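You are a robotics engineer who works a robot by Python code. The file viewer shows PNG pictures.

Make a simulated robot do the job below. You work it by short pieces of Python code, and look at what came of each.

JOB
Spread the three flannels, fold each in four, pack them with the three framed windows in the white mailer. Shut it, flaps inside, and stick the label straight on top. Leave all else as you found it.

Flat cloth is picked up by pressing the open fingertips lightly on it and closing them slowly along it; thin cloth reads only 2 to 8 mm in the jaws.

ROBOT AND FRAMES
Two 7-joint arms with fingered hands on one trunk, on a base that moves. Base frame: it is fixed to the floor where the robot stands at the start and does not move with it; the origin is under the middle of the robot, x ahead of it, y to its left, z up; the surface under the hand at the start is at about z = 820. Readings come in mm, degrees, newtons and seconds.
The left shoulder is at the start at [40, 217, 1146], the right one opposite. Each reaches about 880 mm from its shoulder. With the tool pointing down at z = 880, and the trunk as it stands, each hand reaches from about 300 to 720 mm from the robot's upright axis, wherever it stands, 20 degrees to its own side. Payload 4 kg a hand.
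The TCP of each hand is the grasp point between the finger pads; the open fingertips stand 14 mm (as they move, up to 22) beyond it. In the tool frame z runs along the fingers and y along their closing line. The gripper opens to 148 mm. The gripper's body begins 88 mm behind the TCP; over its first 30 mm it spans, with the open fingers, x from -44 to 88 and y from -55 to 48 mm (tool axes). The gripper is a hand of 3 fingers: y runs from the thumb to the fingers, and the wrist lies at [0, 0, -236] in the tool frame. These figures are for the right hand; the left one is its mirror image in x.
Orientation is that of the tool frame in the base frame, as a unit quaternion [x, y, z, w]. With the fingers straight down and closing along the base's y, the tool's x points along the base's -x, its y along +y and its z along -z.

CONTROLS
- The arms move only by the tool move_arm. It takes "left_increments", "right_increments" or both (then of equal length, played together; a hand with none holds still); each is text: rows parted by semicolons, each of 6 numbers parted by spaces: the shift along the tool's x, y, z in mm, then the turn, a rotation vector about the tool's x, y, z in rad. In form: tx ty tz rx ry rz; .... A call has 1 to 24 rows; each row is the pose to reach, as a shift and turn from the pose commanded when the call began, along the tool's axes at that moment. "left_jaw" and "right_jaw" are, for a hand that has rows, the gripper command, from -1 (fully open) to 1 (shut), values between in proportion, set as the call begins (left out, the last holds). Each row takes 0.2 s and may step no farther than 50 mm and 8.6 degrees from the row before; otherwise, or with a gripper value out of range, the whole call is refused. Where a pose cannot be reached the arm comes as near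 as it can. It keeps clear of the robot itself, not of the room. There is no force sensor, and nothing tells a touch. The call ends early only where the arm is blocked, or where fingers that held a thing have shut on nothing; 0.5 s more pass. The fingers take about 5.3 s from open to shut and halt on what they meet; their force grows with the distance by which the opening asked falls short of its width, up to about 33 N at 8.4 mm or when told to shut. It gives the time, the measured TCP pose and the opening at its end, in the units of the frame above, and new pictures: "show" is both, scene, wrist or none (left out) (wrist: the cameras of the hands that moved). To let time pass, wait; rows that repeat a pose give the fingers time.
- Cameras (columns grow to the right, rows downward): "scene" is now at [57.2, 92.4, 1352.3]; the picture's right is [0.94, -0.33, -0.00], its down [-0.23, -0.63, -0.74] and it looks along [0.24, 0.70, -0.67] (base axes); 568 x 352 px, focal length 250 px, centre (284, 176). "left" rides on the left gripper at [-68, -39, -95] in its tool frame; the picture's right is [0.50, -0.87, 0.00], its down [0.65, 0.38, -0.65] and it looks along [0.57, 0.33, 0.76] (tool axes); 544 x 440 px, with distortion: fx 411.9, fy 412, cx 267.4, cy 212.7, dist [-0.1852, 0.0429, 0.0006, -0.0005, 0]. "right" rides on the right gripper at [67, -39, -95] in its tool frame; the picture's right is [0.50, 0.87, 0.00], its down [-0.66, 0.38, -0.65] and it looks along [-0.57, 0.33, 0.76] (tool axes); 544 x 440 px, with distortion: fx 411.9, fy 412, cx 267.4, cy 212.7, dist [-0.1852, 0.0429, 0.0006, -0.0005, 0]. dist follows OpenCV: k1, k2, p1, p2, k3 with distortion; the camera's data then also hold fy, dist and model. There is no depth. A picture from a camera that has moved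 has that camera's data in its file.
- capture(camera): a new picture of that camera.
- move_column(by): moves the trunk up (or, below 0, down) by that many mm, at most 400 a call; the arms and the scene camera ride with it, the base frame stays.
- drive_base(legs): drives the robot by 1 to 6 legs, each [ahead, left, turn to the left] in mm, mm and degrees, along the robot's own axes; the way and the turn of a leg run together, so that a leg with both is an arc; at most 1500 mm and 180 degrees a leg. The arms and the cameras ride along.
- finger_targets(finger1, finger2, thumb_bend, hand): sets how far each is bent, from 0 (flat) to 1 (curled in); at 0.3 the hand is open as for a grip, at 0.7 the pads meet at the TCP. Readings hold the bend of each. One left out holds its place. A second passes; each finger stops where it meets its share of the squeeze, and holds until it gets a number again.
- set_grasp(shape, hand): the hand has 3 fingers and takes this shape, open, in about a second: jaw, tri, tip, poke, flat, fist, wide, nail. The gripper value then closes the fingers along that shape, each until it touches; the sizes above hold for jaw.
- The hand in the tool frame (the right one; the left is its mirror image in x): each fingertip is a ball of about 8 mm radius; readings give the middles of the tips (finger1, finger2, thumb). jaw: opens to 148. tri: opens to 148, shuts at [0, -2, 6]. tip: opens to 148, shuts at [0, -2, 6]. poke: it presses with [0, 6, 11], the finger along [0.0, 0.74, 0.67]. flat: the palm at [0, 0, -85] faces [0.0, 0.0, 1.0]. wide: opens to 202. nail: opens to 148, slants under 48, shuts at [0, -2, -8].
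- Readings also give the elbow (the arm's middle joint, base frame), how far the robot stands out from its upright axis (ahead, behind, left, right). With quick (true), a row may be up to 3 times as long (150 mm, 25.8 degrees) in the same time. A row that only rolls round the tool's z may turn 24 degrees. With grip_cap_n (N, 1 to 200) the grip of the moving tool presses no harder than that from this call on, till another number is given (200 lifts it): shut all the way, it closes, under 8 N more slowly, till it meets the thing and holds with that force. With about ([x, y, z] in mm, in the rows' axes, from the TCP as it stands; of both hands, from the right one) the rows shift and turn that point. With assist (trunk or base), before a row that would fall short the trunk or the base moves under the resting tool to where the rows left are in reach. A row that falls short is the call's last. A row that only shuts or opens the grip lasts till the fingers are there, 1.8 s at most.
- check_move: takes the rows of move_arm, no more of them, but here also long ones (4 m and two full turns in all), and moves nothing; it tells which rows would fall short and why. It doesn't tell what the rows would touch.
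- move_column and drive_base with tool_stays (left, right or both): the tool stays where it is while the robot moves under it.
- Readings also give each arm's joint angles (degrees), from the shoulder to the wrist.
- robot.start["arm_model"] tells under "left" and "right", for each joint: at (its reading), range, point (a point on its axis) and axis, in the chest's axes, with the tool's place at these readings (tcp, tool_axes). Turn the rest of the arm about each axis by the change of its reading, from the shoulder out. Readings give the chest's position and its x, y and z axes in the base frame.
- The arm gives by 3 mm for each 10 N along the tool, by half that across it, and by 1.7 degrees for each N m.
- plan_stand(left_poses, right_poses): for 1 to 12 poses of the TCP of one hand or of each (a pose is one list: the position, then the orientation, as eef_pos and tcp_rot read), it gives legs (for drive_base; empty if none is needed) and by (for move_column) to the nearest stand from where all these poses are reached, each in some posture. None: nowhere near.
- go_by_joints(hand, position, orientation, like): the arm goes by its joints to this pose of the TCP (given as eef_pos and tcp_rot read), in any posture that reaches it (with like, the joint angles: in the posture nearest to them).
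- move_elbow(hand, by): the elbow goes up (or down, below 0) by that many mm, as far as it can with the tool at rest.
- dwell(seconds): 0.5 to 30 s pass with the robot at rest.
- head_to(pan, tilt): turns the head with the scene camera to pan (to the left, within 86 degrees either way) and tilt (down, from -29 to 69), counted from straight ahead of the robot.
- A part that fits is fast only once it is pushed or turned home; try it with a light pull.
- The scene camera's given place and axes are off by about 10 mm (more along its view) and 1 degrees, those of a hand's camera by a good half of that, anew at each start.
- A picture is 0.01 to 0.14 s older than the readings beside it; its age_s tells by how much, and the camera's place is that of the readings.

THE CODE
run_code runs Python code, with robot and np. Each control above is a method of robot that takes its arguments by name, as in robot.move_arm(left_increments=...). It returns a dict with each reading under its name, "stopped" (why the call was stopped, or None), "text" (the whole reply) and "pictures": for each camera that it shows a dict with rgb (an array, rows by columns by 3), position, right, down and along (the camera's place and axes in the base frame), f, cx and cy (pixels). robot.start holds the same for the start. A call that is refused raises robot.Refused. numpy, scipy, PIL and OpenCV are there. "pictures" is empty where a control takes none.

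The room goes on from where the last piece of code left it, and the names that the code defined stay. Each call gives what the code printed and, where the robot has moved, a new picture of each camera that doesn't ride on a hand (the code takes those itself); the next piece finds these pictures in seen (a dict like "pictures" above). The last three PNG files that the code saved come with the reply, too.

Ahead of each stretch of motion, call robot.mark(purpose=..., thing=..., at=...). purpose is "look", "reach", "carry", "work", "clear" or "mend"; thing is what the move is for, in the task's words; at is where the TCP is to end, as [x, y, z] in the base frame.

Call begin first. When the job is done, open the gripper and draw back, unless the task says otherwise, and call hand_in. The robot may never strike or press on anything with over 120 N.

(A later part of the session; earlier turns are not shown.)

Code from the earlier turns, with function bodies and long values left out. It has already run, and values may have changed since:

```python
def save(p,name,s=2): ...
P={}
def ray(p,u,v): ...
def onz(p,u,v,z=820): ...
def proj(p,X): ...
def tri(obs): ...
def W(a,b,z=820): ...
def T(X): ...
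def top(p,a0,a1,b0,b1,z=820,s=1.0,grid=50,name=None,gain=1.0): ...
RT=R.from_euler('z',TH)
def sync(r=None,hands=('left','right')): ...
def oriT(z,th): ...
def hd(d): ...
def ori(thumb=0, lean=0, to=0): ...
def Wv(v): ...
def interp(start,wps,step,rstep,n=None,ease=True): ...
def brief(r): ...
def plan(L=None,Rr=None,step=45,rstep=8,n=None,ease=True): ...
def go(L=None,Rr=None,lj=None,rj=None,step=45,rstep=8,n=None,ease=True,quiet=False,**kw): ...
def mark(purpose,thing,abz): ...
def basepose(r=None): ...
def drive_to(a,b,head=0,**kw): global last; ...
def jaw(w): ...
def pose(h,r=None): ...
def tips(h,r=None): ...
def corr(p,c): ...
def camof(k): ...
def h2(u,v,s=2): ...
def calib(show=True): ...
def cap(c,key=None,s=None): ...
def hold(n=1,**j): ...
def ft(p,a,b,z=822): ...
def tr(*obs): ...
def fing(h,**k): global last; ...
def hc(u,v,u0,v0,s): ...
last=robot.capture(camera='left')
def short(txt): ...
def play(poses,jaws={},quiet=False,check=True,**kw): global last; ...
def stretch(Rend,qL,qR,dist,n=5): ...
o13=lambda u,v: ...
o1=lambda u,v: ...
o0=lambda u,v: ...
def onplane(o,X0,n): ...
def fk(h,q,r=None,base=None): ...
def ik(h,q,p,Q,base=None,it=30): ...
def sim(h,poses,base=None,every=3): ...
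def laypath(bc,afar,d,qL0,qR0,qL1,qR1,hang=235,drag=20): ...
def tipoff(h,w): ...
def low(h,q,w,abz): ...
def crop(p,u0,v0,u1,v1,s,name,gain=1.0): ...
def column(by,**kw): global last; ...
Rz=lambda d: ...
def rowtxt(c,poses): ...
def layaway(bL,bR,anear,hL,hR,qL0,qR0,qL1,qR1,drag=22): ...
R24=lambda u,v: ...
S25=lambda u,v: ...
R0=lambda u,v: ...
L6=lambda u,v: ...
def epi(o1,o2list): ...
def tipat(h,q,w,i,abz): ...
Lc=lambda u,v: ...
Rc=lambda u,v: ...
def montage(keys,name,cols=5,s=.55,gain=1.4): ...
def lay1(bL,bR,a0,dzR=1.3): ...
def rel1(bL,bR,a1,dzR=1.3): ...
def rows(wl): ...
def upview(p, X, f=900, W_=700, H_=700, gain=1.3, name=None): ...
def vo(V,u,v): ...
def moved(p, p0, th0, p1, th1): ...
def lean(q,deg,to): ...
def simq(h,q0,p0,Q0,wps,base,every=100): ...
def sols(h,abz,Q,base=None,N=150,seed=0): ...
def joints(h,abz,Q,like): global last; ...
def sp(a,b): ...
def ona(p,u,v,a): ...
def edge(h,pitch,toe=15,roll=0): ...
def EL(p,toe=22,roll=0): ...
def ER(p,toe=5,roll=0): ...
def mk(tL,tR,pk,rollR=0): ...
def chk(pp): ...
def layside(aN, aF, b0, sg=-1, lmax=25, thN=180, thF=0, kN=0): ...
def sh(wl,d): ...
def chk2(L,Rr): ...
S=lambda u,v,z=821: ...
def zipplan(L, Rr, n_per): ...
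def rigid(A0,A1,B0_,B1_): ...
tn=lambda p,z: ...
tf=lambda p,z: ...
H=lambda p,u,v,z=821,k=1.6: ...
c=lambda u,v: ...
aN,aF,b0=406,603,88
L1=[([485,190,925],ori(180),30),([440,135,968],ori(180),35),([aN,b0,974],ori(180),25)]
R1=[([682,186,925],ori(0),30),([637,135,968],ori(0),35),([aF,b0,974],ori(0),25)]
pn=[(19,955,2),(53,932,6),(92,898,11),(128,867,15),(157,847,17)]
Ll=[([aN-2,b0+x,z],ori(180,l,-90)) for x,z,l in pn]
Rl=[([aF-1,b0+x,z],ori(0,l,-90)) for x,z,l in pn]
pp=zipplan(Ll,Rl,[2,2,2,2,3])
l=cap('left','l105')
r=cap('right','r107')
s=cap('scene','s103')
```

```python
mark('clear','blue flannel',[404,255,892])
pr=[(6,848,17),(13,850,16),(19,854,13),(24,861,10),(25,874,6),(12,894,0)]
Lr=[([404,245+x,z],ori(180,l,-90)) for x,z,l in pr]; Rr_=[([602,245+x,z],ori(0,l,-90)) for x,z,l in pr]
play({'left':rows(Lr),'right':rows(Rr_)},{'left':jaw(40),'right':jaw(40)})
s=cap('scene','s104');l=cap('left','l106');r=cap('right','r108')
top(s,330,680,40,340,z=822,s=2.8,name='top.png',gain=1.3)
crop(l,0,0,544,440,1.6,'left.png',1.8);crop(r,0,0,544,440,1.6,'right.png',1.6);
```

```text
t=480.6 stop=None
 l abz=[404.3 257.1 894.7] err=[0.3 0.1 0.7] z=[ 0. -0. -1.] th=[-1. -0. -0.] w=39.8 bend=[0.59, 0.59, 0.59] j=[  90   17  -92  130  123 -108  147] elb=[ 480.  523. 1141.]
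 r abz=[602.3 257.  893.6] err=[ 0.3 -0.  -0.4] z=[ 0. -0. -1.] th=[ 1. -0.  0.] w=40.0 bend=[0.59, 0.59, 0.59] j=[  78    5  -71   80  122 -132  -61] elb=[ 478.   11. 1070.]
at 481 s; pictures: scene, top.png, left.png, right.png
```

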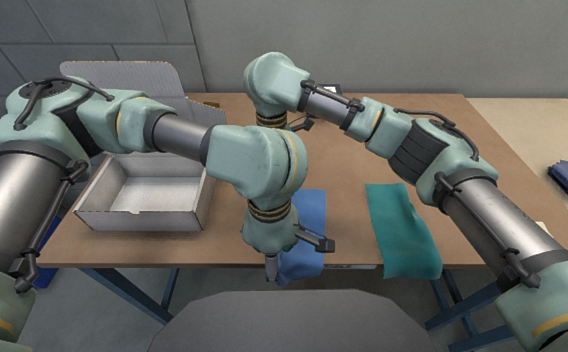

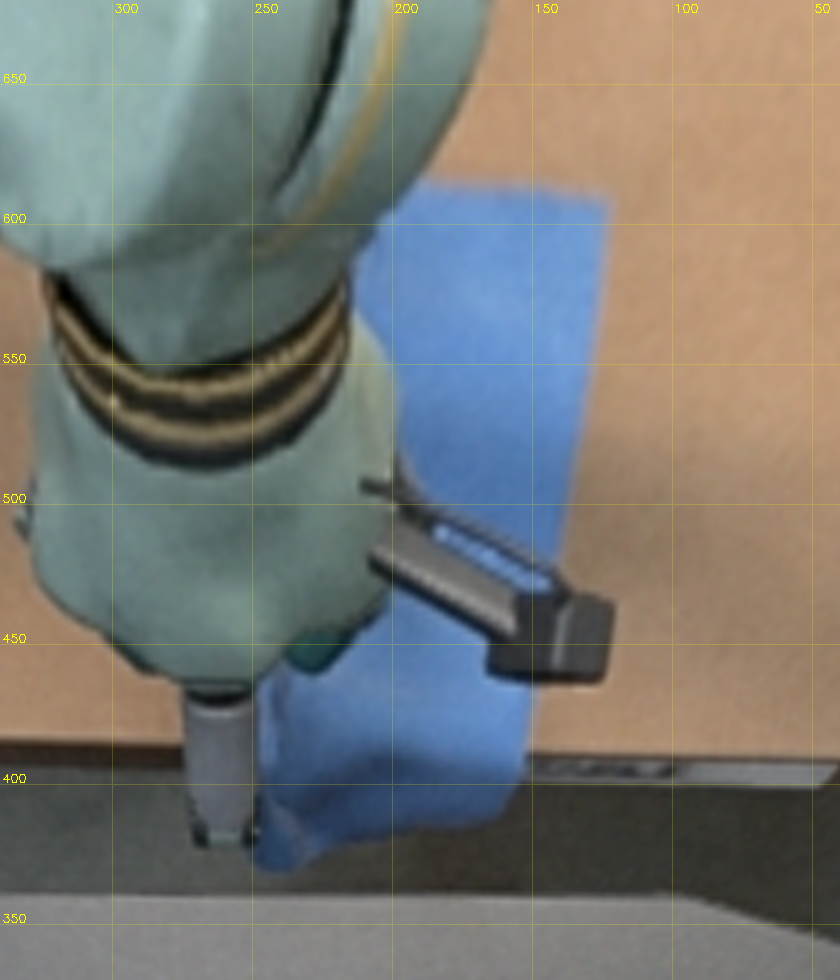

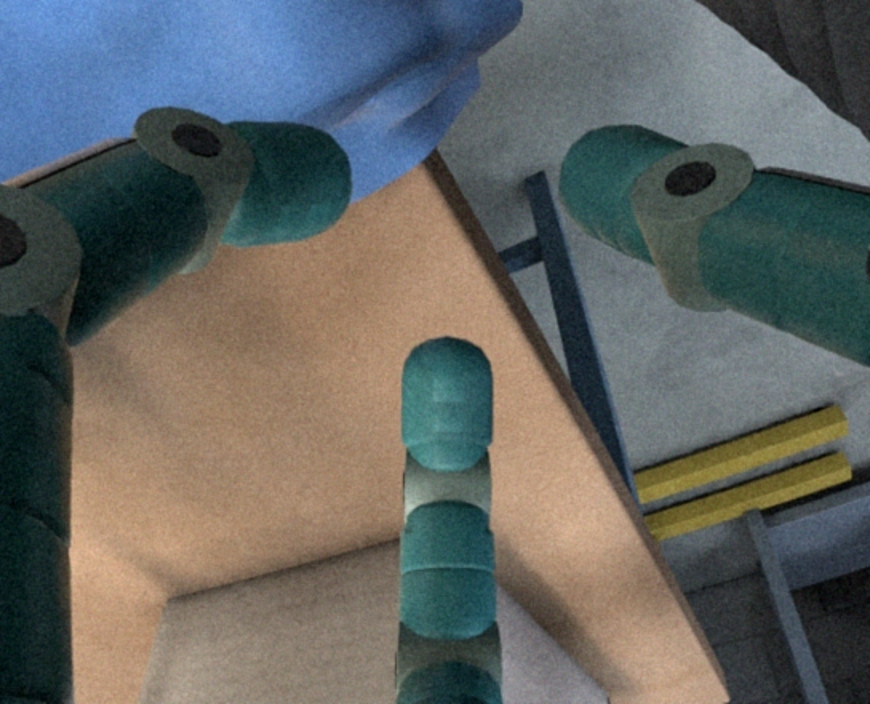

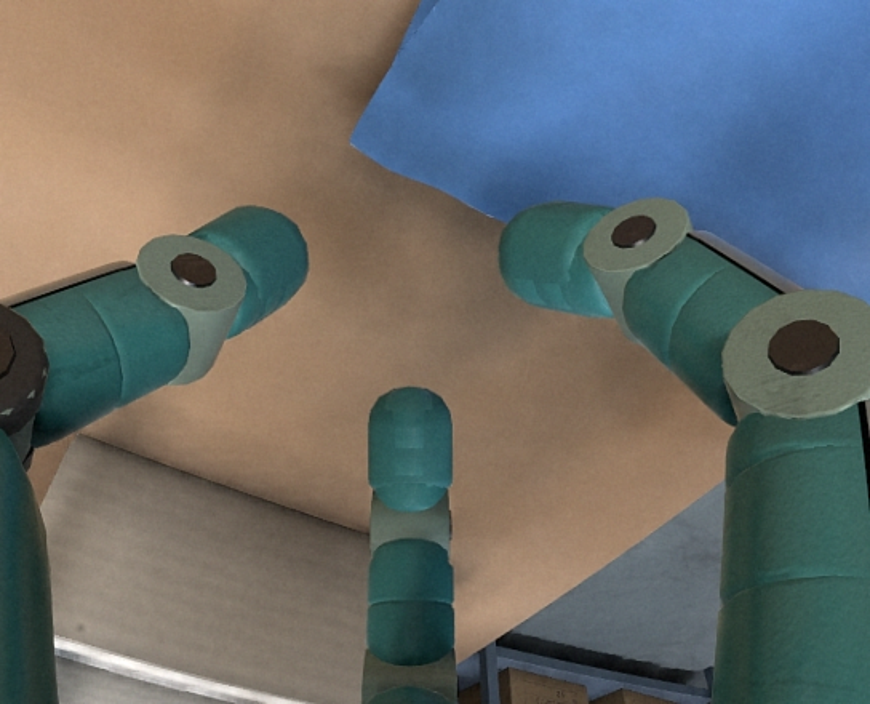

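```python
bc=206
mark('reach','blue flannel',[355,bc,820])
drive_to(-165,bc)
L=[([190,bc+50,920],ori(135,15,0)),([275,bc+70,905],EL(50,22)),([335,bc+52,840],EL(18,25,8)),([352,bc+42,818],EL(5,25,12),20)]
Rr=[([352,bc-60,920],ori(-50,15,20)),([325,bc-75,900],ER(50,22)),([335,bc-52,840],ER(18,25,8)),([352,bc-42,818],ER(5,25,12),20)]
pp=plan(L,Rr); print(len(pp['left']),chk(pp))
for h in pp: sim(h,pp[h],every=4)
s=cap('scene','s105');top(s,330,680,-130,340,z=822,s=2.2,name='top.png',gain=1.3);crop(cap('right','r109'),0,0,544,440,1.6,'right.png',1.6);
```

```text
t=483.1 stop=None
 l abz=[158.7 230.5 894.1] err=[0. 0. 0.] z=[-0. -0. -1.] th=[-1.   -0.01  0.  ] w=39.8 bend=[0.59, 0.59, 0.59] j=[  90   17  -92  130  123 -108  147] elb=[ 231.  498. 1140.]
 r abz=[356.7 232.5 893.8] err=[0. 0. 0.] z=[-0. -0. -1.] th=[ 1.    0.01 -0.  ] w=40.0 bend=[0.59, 0.59, 0.59] j=[  78    5  -71   80  122 -132  -61] elb=[ 234.  -13. 1071.]
(array([-170.36667188,  200.78191431]), 0.1999999999999993) [590.0, 280.0, 360.0, 290.0]
21 left hand would fall short: row 12 (row 12: joint 4 at its end (1 is at the shoulder); short by 4.0 mm and 4.0 degrees; another posture of the arm reaches the last pose; with assist the robot looks for a place from which the rows are in reach)
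left fingertips at the last pose, as now bent (base frame): [[222.0, 361.0, 792.0], [226.0, 353.0, 839.0], [225.0, 398.0, 823.0]]
right fingertips at the last pose, as now bent (base frame): [[249.0, 303.0, 792.0], [245.0, 311.0, 839.0], [278.0, 281.0, 822.0]]
l 0 [161. 233. 896.] q [  90   17  -91  129  123 -109  143] e0 elb [ 232.  500. 1138.] wr [ 157.  231. 1132.]
l 4 [182. 250. 913.] q [  90   19  -89  135  121 -119  122] e0 elb [ 230.  508. 1142.] wr [ 136.  245. 1145.]
l 8 [218. 263. 915.] q [  82   24  -85  142  108 -129   97] e0 elb [ 216.  543. 1097.] wr [ 119.  283. 1128.]
l 12 [263. 273. 907.] q [  59   35  -67  144   78 -118   41] e2 elb [149. 607. 987.] wr [ 128.  346. 1084.]
l 16 [314. 264. 863.] q [ 39  39 -69 135  22 -83   0] e0 elb [ 71. 626. 911.] wr [125. 358. 968.]
l 20 [352. 248. 818.] q [ 29  35 -74 114 -33 -54   2] e0 elb [ 35. 605. 868.] wr [139. 348. 837.]
r 0 [356. 226. 896.] q [  77    6  -71   80  121 -131  -59] e0 elb [ 236.  -21. 1069.] wr [ 354.  224. 1131.]
r 4 [354. 178. 910.] q [  78   18  -72   97  115 -122  -31] e0 elb [ 227.  -97. 1075.] wr [ 319.  158. 1143.]
r 8 [346. 142. 915.] q [  75   28  -70  113  102 -113   -7] e0 elb [ 202. -161. 1060.] wr [ 270.   99. 1134.]
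r 12 [328. 132. 902.] q [  57   37  -62  131   73 -101   10] e0 elb [ 144. -211.  984.] wr [ 196.   47. 1078.]
r 16 [332. 147. 858.] q [ 37  37 -67 132  20 -79  -4] e0 elb [  72. -212.  901.] wr [141.  53. 958.]
r 20 [352. 164. 818.] q [ 27  34 -71 114 -33 -54  -1] e0 elb [  32. -192.  859.] wr [139.  64. 837.]
at 483 s; pictures: scene, top.png, right.png
```

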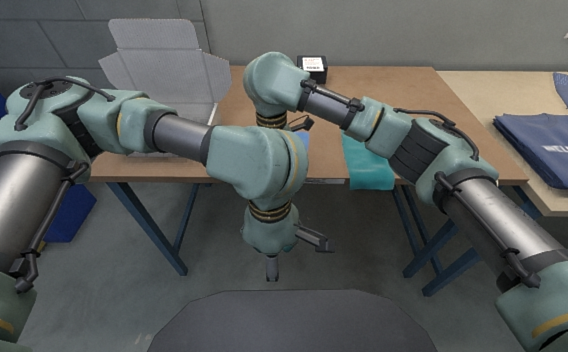

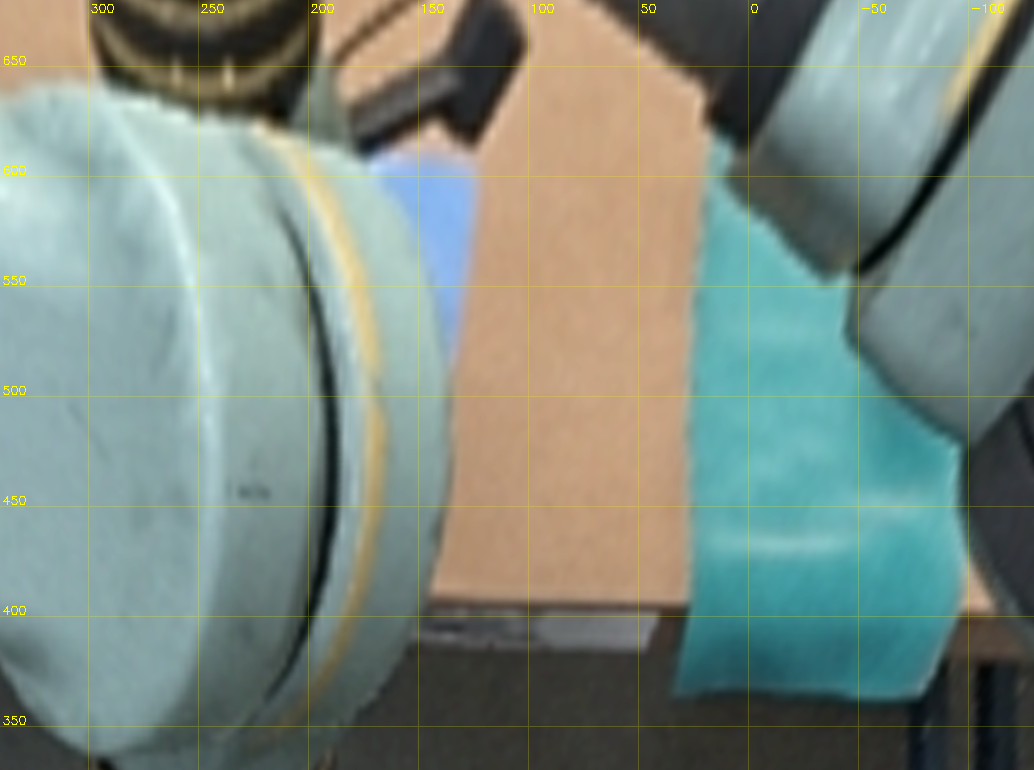

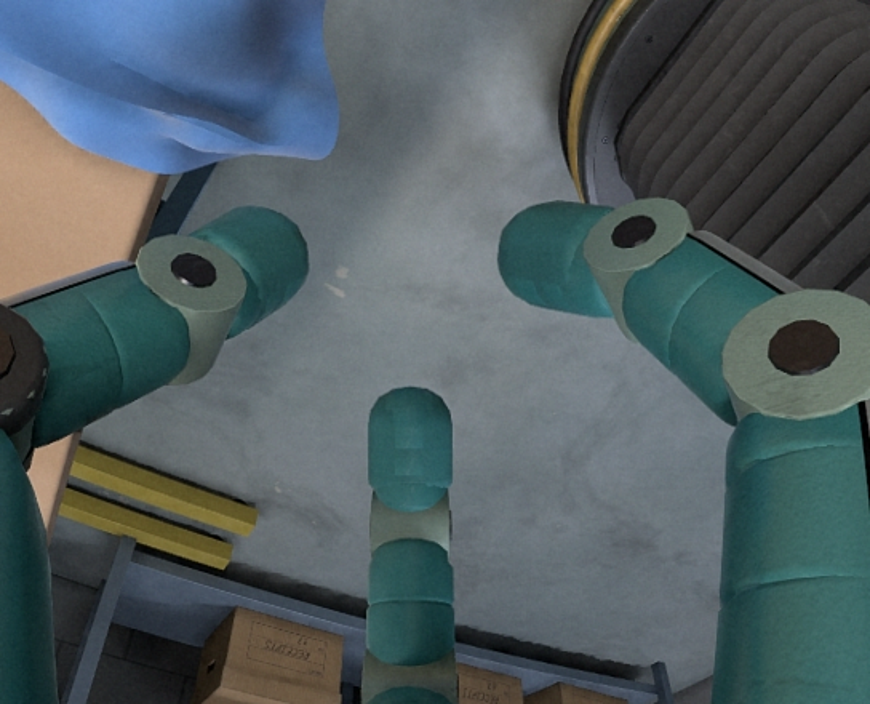

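```python
L=[([215,bc+42,910],ori(135,15,0)),([305,bc+62,890],EL(50,22)),([338,bc+52,838],EL(18,25,8)),([350,bc+44,816],EL(5,25,12),20)]
Rr=[([358,bc-62,915],ori(-50,15,20)),([330,bc-72,892],ER(50,22)),([338,bc-52,838],ER(18,25,8)),([350,bc-44,816],ER(5,25,12),20)]
go(L,Rr,lj=jaw(54),rj=jaw(54))
s=cap('scene','s106');l=cap('left','l107');r=cap('right','r110')
top(s,330,680,40,340,z=822,s=2.8,name='top.png',gain=1.3)
upview(l,[390,bc,812],f=800,W_=900,H_=600,gain=2.2,name='left.png');upview(r,[390,bc,812],f=800,W_=900,H_=600,gain=2.2,name='right.png');
```

```text
t=487.9 stop=None
 l abz=[349.6 250.2 816.3] err=[-0.4  0.2  0.3] z=[ 0.9  -0.42 -0.08] th=[0.43 0.89 0.17] w=53.6 bend=[0.55, 0.56, 0.56] j=[ 29  35 -74 114 -33 -55   2] elb=[ 32. 608. 867.]
 r abz=[349.  162.2 815.8] err=[-1.   0.2 -0.2] z=[ 0.9   0.42 -0.08] th=[ 0.43 -0.89  0.17] w=53.6 bend=[0.55, 0.56, 0.55] j=[ 25  34 -69 114 -34 -52  -2] elb=[  19. -192.  854.]
at 488 s; pictures: scene, top.png, left.png, right.png
```

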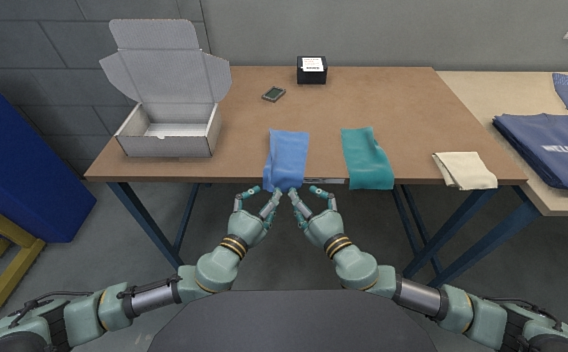

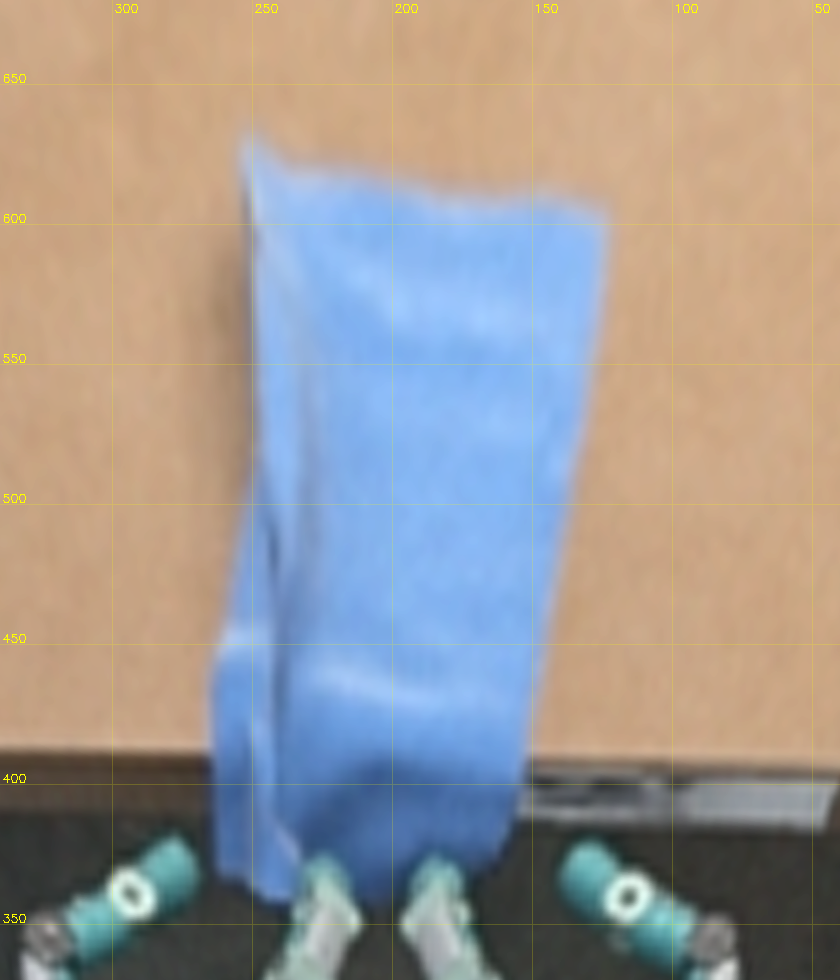

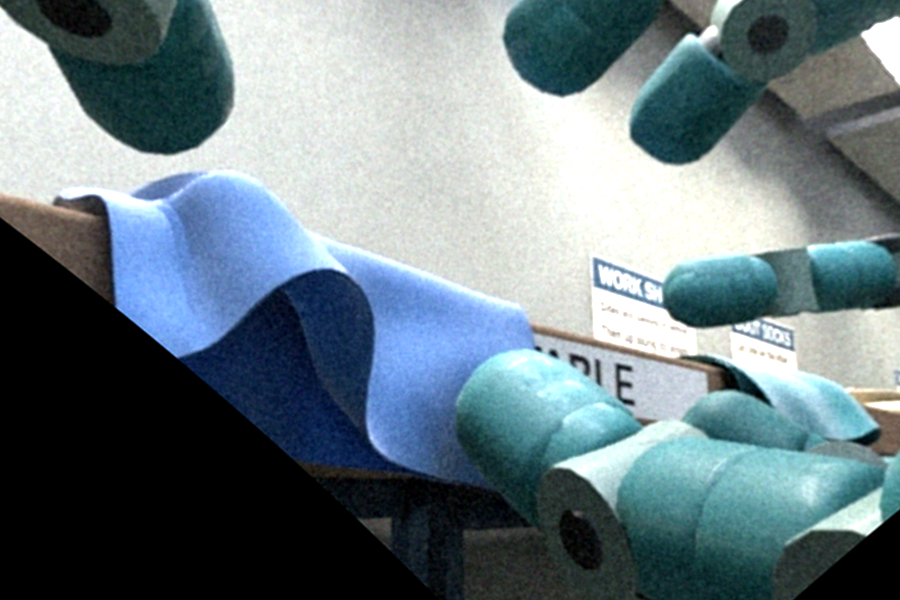

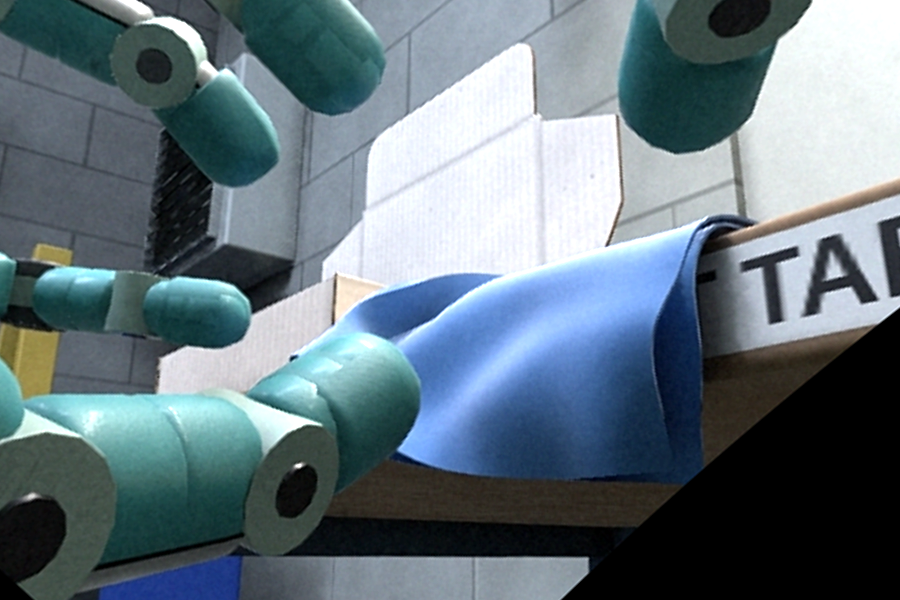

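```python
s=P['s106'];l=P['l107'];r=P['r110']
VL=upview(l,[390,bc,812],f=800,W_=900,H_=600);VR=upview(r,[390,bc,812],f=800,W_=900,H_=600)
def rayT(V,u,v):
    o,d=ray(*vo(V,u,v)); return T(o),RT.inv().apply(d)
def ata(V,u,v,aa): 
    o,d=rayT(V,u,v); return [(o+d*(a-o[0])/d[0]).round() for a in aa]
for n,V,u,v in (('R corner bot',VR,700,481),('R corner top',VR,668,472),('R mid',VR,550,478),('R left',VR,398,457),('R face top',VR,800,208),('R face bot',VR,800,338),
                ('L apex',VL,325,270),('L apex2',VL,287,290),('L valley',VL,375,450),('L right',VL,498,492),('L left',VL,180,357),('L spine',VL,115,305),('L top',VL,105,200)):
    print(n,ata(V,u,v,(380,390,400,410)))
def curve_tri(V1,pts1,V2,pts2):
    # match two image polylines of the same 3D edge by epipolar distance
    def dense(p): 
        p=np.array(p,float); t=np.r_[0,np.cumsum(np.linalg.norm(np.diff(p,axis=0),axis=1))]; u=np.arange(0,t[-1],1.0); return np.c_[np.interp(u,t,p[:,0]),np.interp(u,t,p[:,1])]
    R2=[rayT(V2,*q) for q in dense(pts2)]
    for q in pts1:
        o1,d1=rayT(V1,*q); best=None
        for o2,d2 in R2:
            n=np.cross(d1,d2); dist=abs((o2-o1)@n)/np.linalg.norm(n)
            if best is None or dist<best[0]:
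                t=np.cross(o2-o1,d2)@n/(n@n); best=(dist,o1+t*d1)
        print(q,round(best[0],1),best[1].round())
crop(l,0,0,544,440,1.6,'left.png',2);crop(r,0,0,544,440,1.6,'right.png',2);crop(s,250,150,325,205,12,'scene.png',1.3);
```

```text
R corner bot [array([380., 142., 769.]), array([390., 148., 770.]), array([400., 155., 771.]), array([410., 161., 772.])]
R corner top [array([380., 147., 770.]), array([390., 154., 772.]), array([400., 161., 773.]), array([410., 168., 774.])]
R mid [array([380., 169., 771.]), array([390., 179., 772.]), array([400., 188., 773.]), array([410., 197., 775.])]
R left [array([380., 210., 778.]), array([390., 224., 780.]), array([400., 237., 782.]), array([410., 250., 783.])]
R face top [array([380., 123., 803.]), array([390., 128., 807.]), array([400., 132., 812.]), array([410., 137., 816.])]
R face bot [array([380., 126., 786.]), array([390., 130., 788.]), array([400., 135., 791.]), array([410., 140., 794.])]
L apex [array([380., 246., 808.]), array([390., 239., 812.]), array([400., 231., 815.]), array([410., 223., 819.])]
L apex2 [array([380., 253., 804.]), array([390., 246., 807.]), array([400., 239., 810.]), array([410., 232., 813.])]
L valley [array([380., 235., 780.]), array([390., 226., 781.]), array([400., 217., 782.]), array([410., 208., 782.])]
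L right [array([380., 204., 774.]), array([390., 191., 774.]), array([400., 179., 774.]), array([410., 167., 774.])]
L left [array([380., 270., 791.]), array([390., 265., 793.]), array([400., 259., 795.]), array([410., 254., 797.])]
L spine [array([380., 280., 797.]), array([390., 275., 799.]), array([400., 271., 802.]), array([410., 266., 804.])]
L top [array([380., 282., 810.]), array([390., 278., 814.]), array([400., 274., 818.]), array([410., 270., 821.])]
at 488 s; pictures: left.png, right.png, scene.png
```

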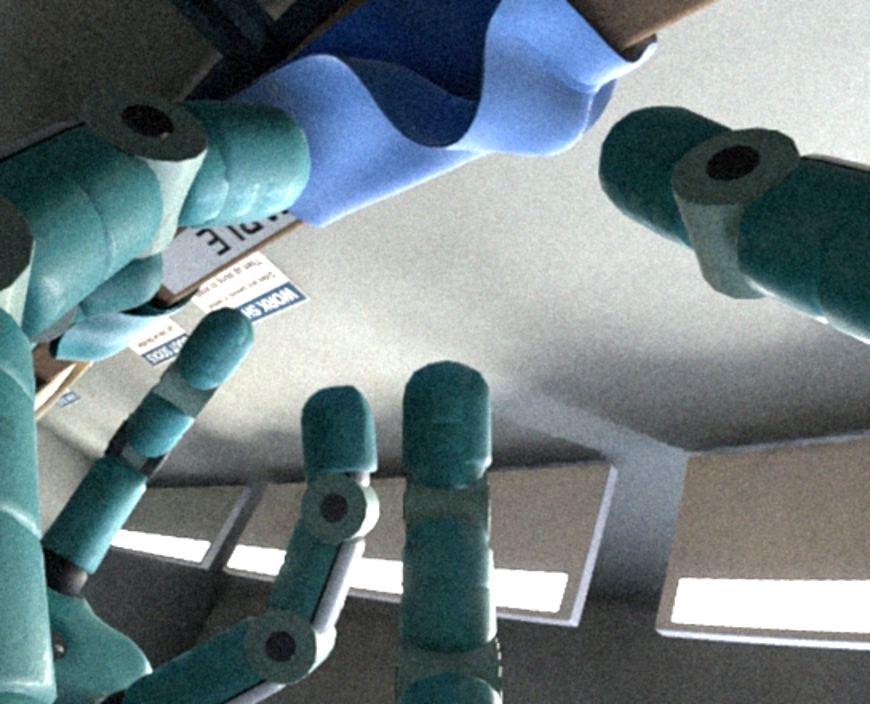

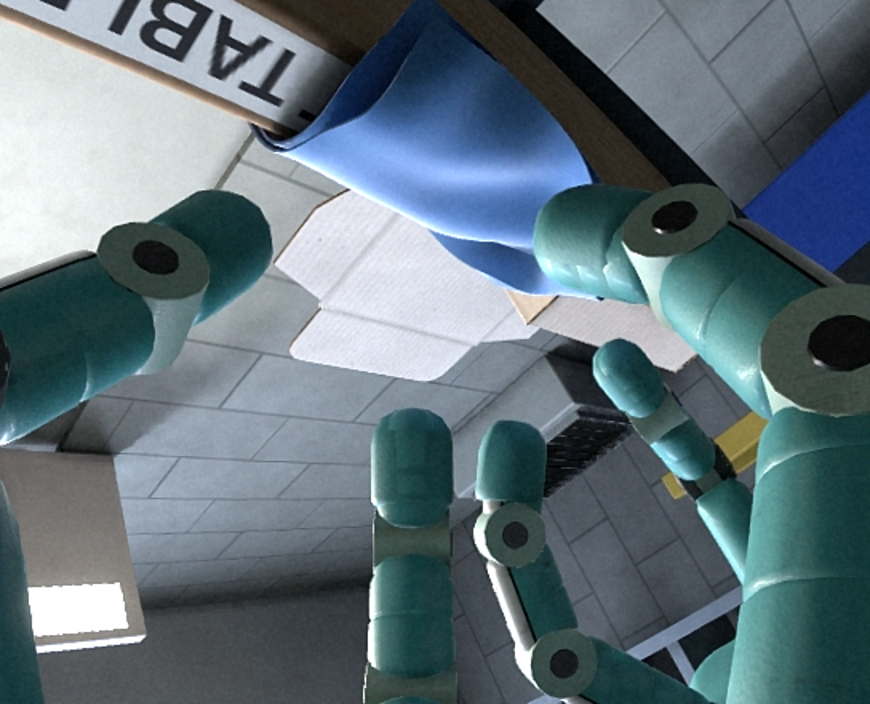

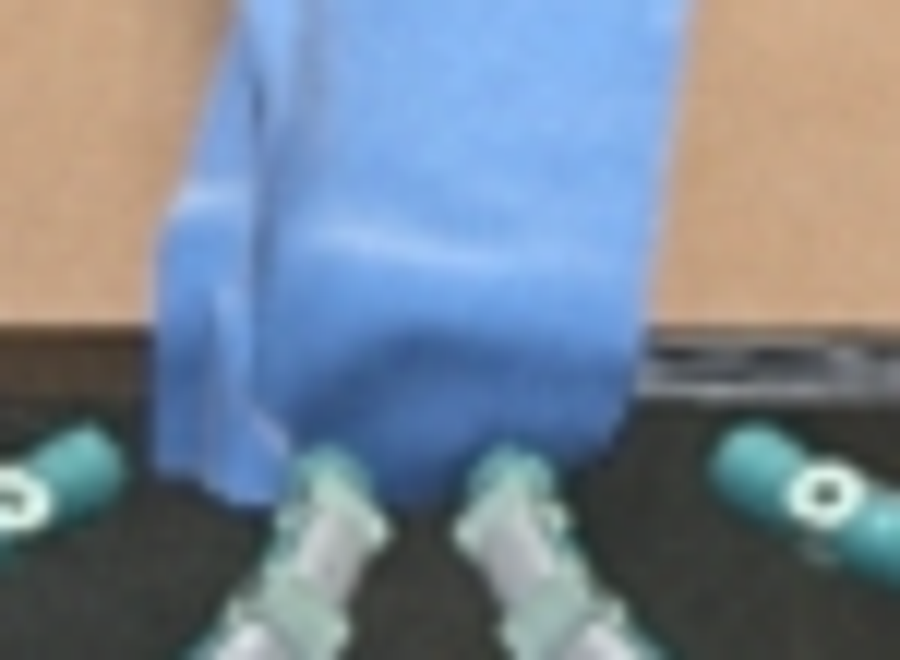

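```python
o,d=rayT(VR,550,520);print('underside visible to',(o+d*(791-o[2])/d[2]).round(),o.round())
mark('reach','blue flannel',[412,210,835])
fing('left',finger1=.33);fing('right',finger1=.33)
qL=EL(-5,25,12);qR=ER(-5,25,12)
def offs(h,q): return (RT.inv()*q).apply(np.array(last[h+'_fingertips']))
print(offs('left',qL).round(1),offs('right',qR).round(1))
```

```text
underside visible to [928. 673. 791.] [282.  80. 760.]
t=489.6 stop=None
 l abz=[349.6 250.7 817.1] err=[-0.4  0.7  1.1] z=[ 0.9  -0.42 -0.08] th=[0.43 0.89 0.17] w=82.9 bend=[0.34, 0.56, 0.56] j=[ 29  35 -74 115 -33 -55   2] elb=[ 32. 608. 868.]
 r abz=[349.2 162.  816.4] err=[-0.8 -0.   0.4] z=[ 0.9   0.42 -0.08] th=[ 0.43 -0.89  0.17] w=53.6 bend=[0.55, 0.56, 0.55] j=[ 25  34 -69 114 -34 -52  -2] elb=[  20. -192.  855.]
[[-64.9, 38.3, 6.5], [29.9, 16.6, 6.5], [0.4, -34.7, 5.8]]
t=490.7 stop=None
 l abz=[349.4 250.6 816.5] err=[-0.6  0.6  0.5] z=[ 0.9  -0.42 -0.08] th=[0.43 0.89 0.17] w=82.9 bend=[0.34, 0.56, 0.56] j=[ 29  35 -74 114 -33 -55   2] elb=[ 32. 608. 867.]
 r abz=[349.4 161.9 816.4] err=[-0.6 -0.1  0.4] z=[ 0.9   0.42 -0.08] th=[ 0.43 -0.89  0.17] w=83.7 bend=[0.33, 0.56, 0.55] j=[ 25  34 -69 114 -34 -52  -2] elb=[  20. -192.  855.]
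[[66.2, 37.4, 6.8], [-29.8, 18.3, 6.3], [0.0, -35.0, 5.3]]
[[  2.  -24.5 -71.5]
 [ -5.8 -23.1  25.4]
 [ 18.8  28.2   9.3]] [[  2.9  23.6 -72.6]
 [ -6.7  24.5  24.9]
 [ 18.6 -28.8   8.9]]
at 491 s; pictures: scene
```

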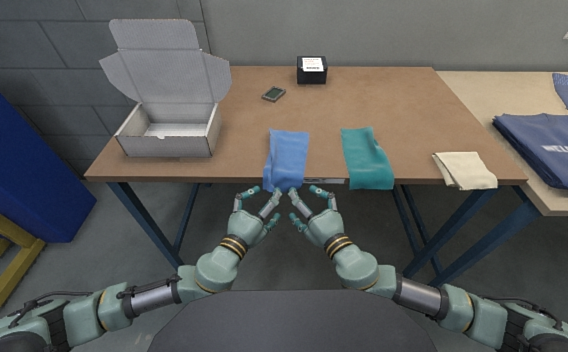

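```python
qL=EL(-5,28,12);qR=ER(-5,28,12)
bL,bR=249,172
pr=[(372,833,25),(416,833,20),(415,847,10),(400,854,10),(398,866,10)]
L=[([a+1,bL,z],qL,v) for a,z,v in pr];Rr=[([a-.5,bR,z],qR,v) for a,z,v in pr]
pp=zipplan(L,Rr,[2,3,2,2,1]);print(chk(pp))
play({h:x[:5] for h,x in pp.items()})
l=cap('left','l108');r=cap('right','r111')
crop(l,0,0,544,440,1.6,'left.png',2);crop(r,0,0,544,440,1.6,'right.png',2)
for h in ('left','right'): print([T(t).round() for t in tips(h)])
```

```text
every row is in reach
left fingertips at the last pose, as now bent (base frame): [[271.0, 370.0, 795.0], [263.0, 367.0, 892.0], [268.0, 424.0, 876.0]]
right fingertips at the last pose, as now bent (base frame): [[282.0, 341.0, 794.0], [274.0, 338.0, 891.0], [321.0, 303.0, 875.0]]
t=492.3 stop=None
 l abz=[416.5 249.8 833.4] err=[-0.5  0.8  0.4] z=[ 0.88 -0.47  0.07] th=[0.44 0.86 0.25] w=82.9 bend=[0.34, 0.56, 0.56] j=[ 34  32 -72  99 -55 -42  16] elb=[ 62. 593. 877.]
 r abz=[414.9 172.1 832.9] err=[-0.6  0.1 -0.1] z=[0.88 0.47 0.08] th=[ 0.44 -0.86  0.25] w=84.2 bend=[0.33, 0.56, 0.55] j=[ 30  30 -66  99 -56 -38  10] elb=[  49. -168.  858.]
[array([417., 226., 762.]), array([410., 227., 859.]), array([437., 277., 843.])]
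[array([415., 197., 760.]), array([407., 196., 858.]), array([435., 144., 842.])]
at 492 s; pictures: scene, left.png, right.png
```

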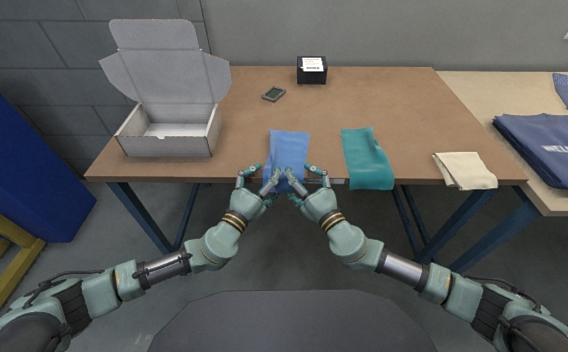

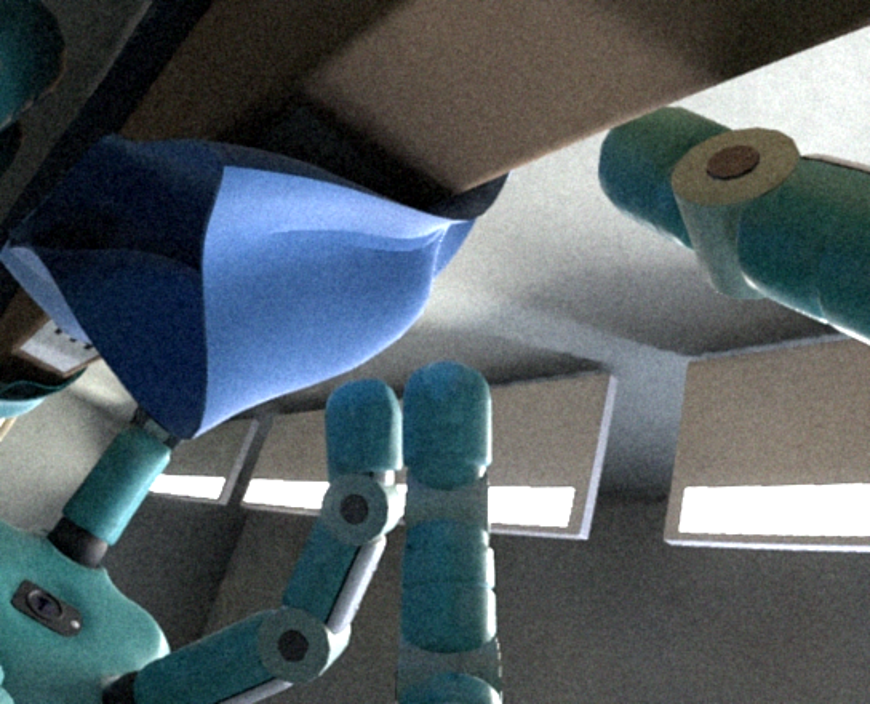

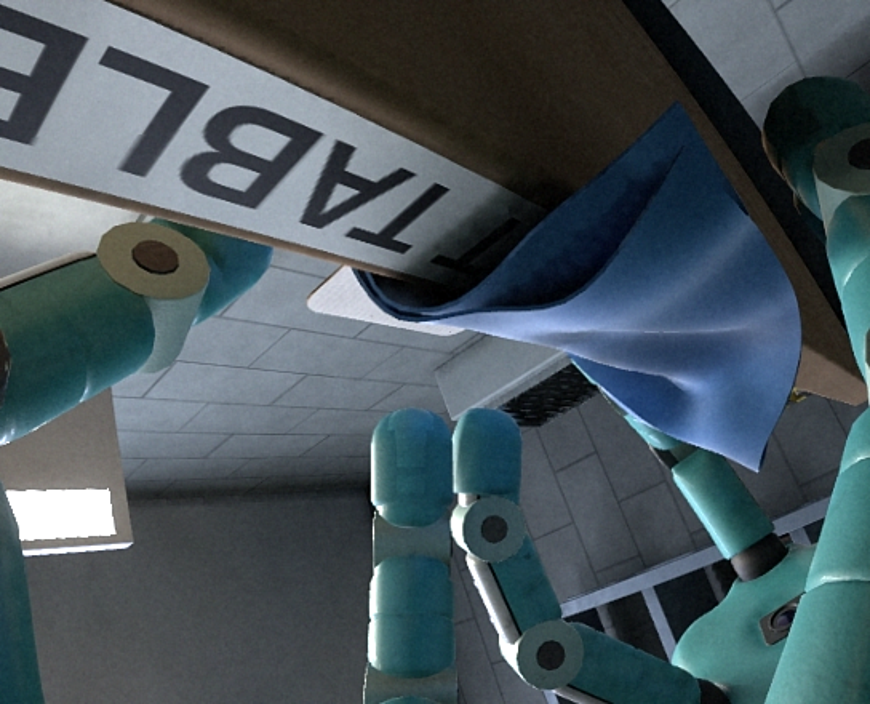

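```python
l=P['l108'];r=P['r111']
for n,a_,b_ in (('bottom corner',(108,135),(680,102)),('top corner',(5,245),(690,140)),('apex',(190,438),(760,470))):
    X,e=tri([(l,a_[0]/1.6,a_[1]/1.6),(r,b_[0]/1.6,b_[1]/1.6)]);print(n,T(X).round(),e)
for u,v in ((108,135),(160,140),(205,141),(225,167),(5,245)):
    o,d=ray(l,u/1.6,v/1.6); o=T(o); d=RT.inv().apply(d); print((u,v),[(o+d*(a-o[0])/d[0]).round() for a in (395,405,415)])
X,e=tri([(r,680/1.6,102/1.6),vo(VR,700,481)]);print(T(X).round(),e)
```

```text
bottom corner [433. 193. 777.] [array([-9.9, -7.7]), array([-11.2,   9.1])]
top corner [409. 165. 774.] [array([-3. , -2.1]), array([-5.1,  3.9])]
apex [375. 252. 806.] [array([ 0.1, -3. ]), array([0.1, 1.5])]
(108, 135) [array([395., 263., 781.]), array([405., 244., 781.]), array([415., 225., 781.])]
(160, 140) [array([395., 268., 785.]), array([405., 251., 786.]), array([415., 234., 788.])]
(205, 141) [array([395., 273., 788.]), array([405., 257., 790.]), array([415., 241., 793.])]
(225, 167) [array([395., 271., 791.]), array([405., 255., 794.]), array([415., 238., 798.])]
(5, 245) [array([395., 212., 777.]), array([405., 178., 776.]), array([415., 145., 775.])]
[413. 163. 772.] [array([-1.2,  1.1]), array([ 0.6, -0.8])]
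at 492 s; pictures: none, as the robot has not moved
```

```python
pr=[(427,833),(427,850),(401,855),(399,866)]
L=[([a+1,bL,z],qL) for a,z in pr];Rr=[([a,bR,z+1],qR) for a,z in pr]
play(zipplan(L,Rr,[1,2,3,2]))
l=cap('left','l109');r=cap('right','r112')
crop(l,0,0,544,440,1.6,'left.png',2);crop(r,0,0,544,440,1.6,'right.png',2)
for h in ('left','right'): print([T(t).round() for t in tips(h)])
```

```text
t=494.6 stop=None
 l abz=[399.5 250.2 866.7] err=[-0.5  1.2  0.7] z=[ 0.88 -0.47  0.07] th=[0.44 0.86 0.25] w=82.9 bend=[0.34, 0.56, 0.56] j=[ 36  35 -73 108 -45 -47   8] elb=[ 64. 607. 889.]
 r abz=[398.5 171.3 867.4] err=[-0.5 -0.7  0.4] z=[0.88 0.47 0.08] th=[ 0.44 -0.86  0.24] w=84.2 bend=[0.33, 0.56, 0.55] j=[ 31  32 -67 108 -45 -43   2] elb=[  53. -184.  870.]
[array([400., 226., 795.]), array([393., 227., 892.]), array([420., 277., 876.])]
[array([399., 196., 794.]), array([391., 195., 892.]), array([419., 144., 876.])]
at 495 s; pictures: scene, left.png, right.png
```

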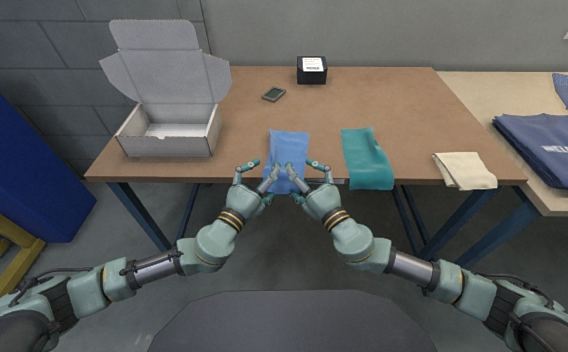

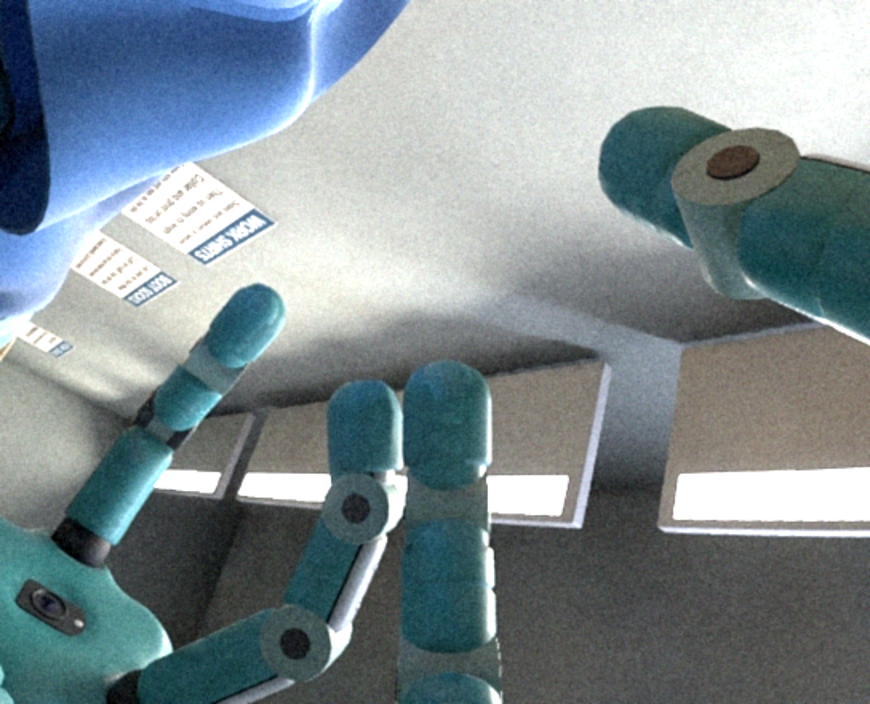

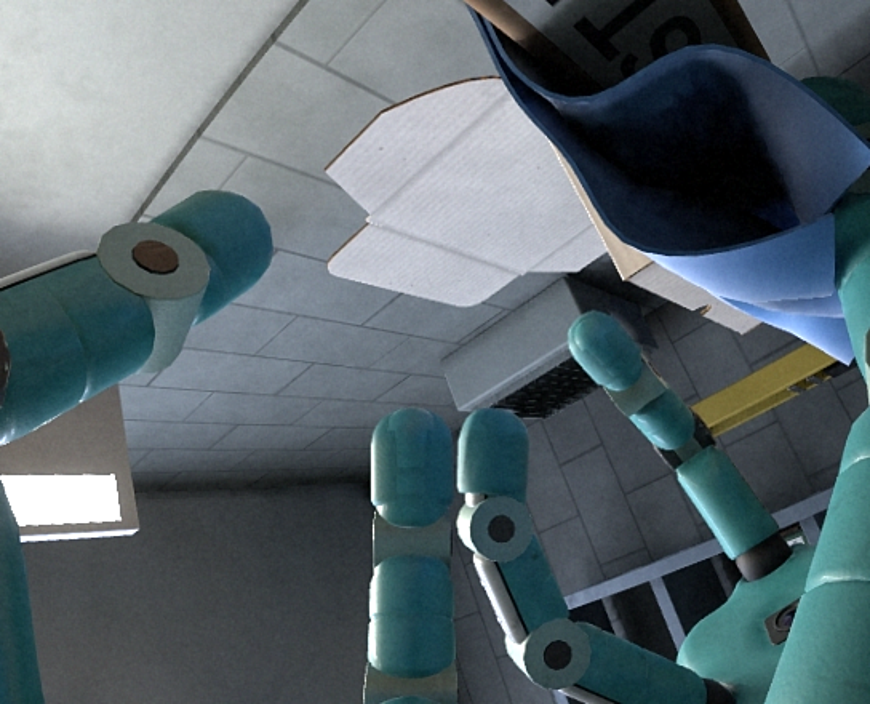

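```python
fing('right',finger1=.56);fing('left',finger1=.56)
l=cap('left','l110');r=cap('right','r113');s=cap('scene','s107')
crop(l,0,0,544,440,1.6,'left.png',2);crop(r,0,0,544,440,1.6,'right.png',2);crop(s,250,150,325,205,12,'scene.png',1.3)
for h in ('left','right'): print([T(t).round() for t in tips(h)])
```

```text
t=495.6 stop=None
 l abz=[399.4 250.1 866.2] err=[-0.6  1.1  0.2] z=[ 0.88 -0.47  0.07] th=[0.44 0.86 0.25] w=82.9 bend=[0.34, 0.56, 0.56] j=[ 36  35 -73 108 -45 -46   8] elb=[ 63. 606. 888.]
 r abz=[398.4 171.3 867. ] err=[-0.6 -0.7  0. ] z=[0.88 0.47 0.08] th=[ 0.44 -0.86  0.25] w=45.8 bend=[0.55, 0.56, 0.55] j=[ 31  32 -67 108 -45 -43   2] elb=[  53. -184.  870.]
[[30.0, 17.8, 5.7], [-29.8, 18.3, 6.3], [0.0, -35.0, 5.3]]
t=496.7 stop=None
 l abz=[399.4 250.1 866.2] err=[-0.6  1.1  0.2] z=[ 0.88 -0.47  0.07] th=[0.44 0.86 0.25] w=45.5 bend=[0.55, 0.56, 0.56] j=[ 36  35 -73 108 -45 -46   8] elb=[ 63. 606. 888.]
 r abz=[398.5 171.4 867. ] err=[-0.5 -0.6  0. ] z=[0.88 0.47 0.08] th=[ 0.44 -0.86  0.25] w=45.0 bend=[0.56, 0.56, 0.55] j=[ 31  32 -67 108 -45 -43   2] elb=[  53. -184.  870.]
[[-30.4, 16.7, 5.9], [29.9, 16.6, 6.5], [0.4, -34.7, 5.8]]
[array([403., 238., 833.]), array([392., 227., 891.]), array([420., 277., 876.])]
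[array([402., 184., 834.]), array([390., 196., 892.]), array([419., 144., 876.])]
at 497 s; pictures: scene, left.png, right.png, scene.png
```

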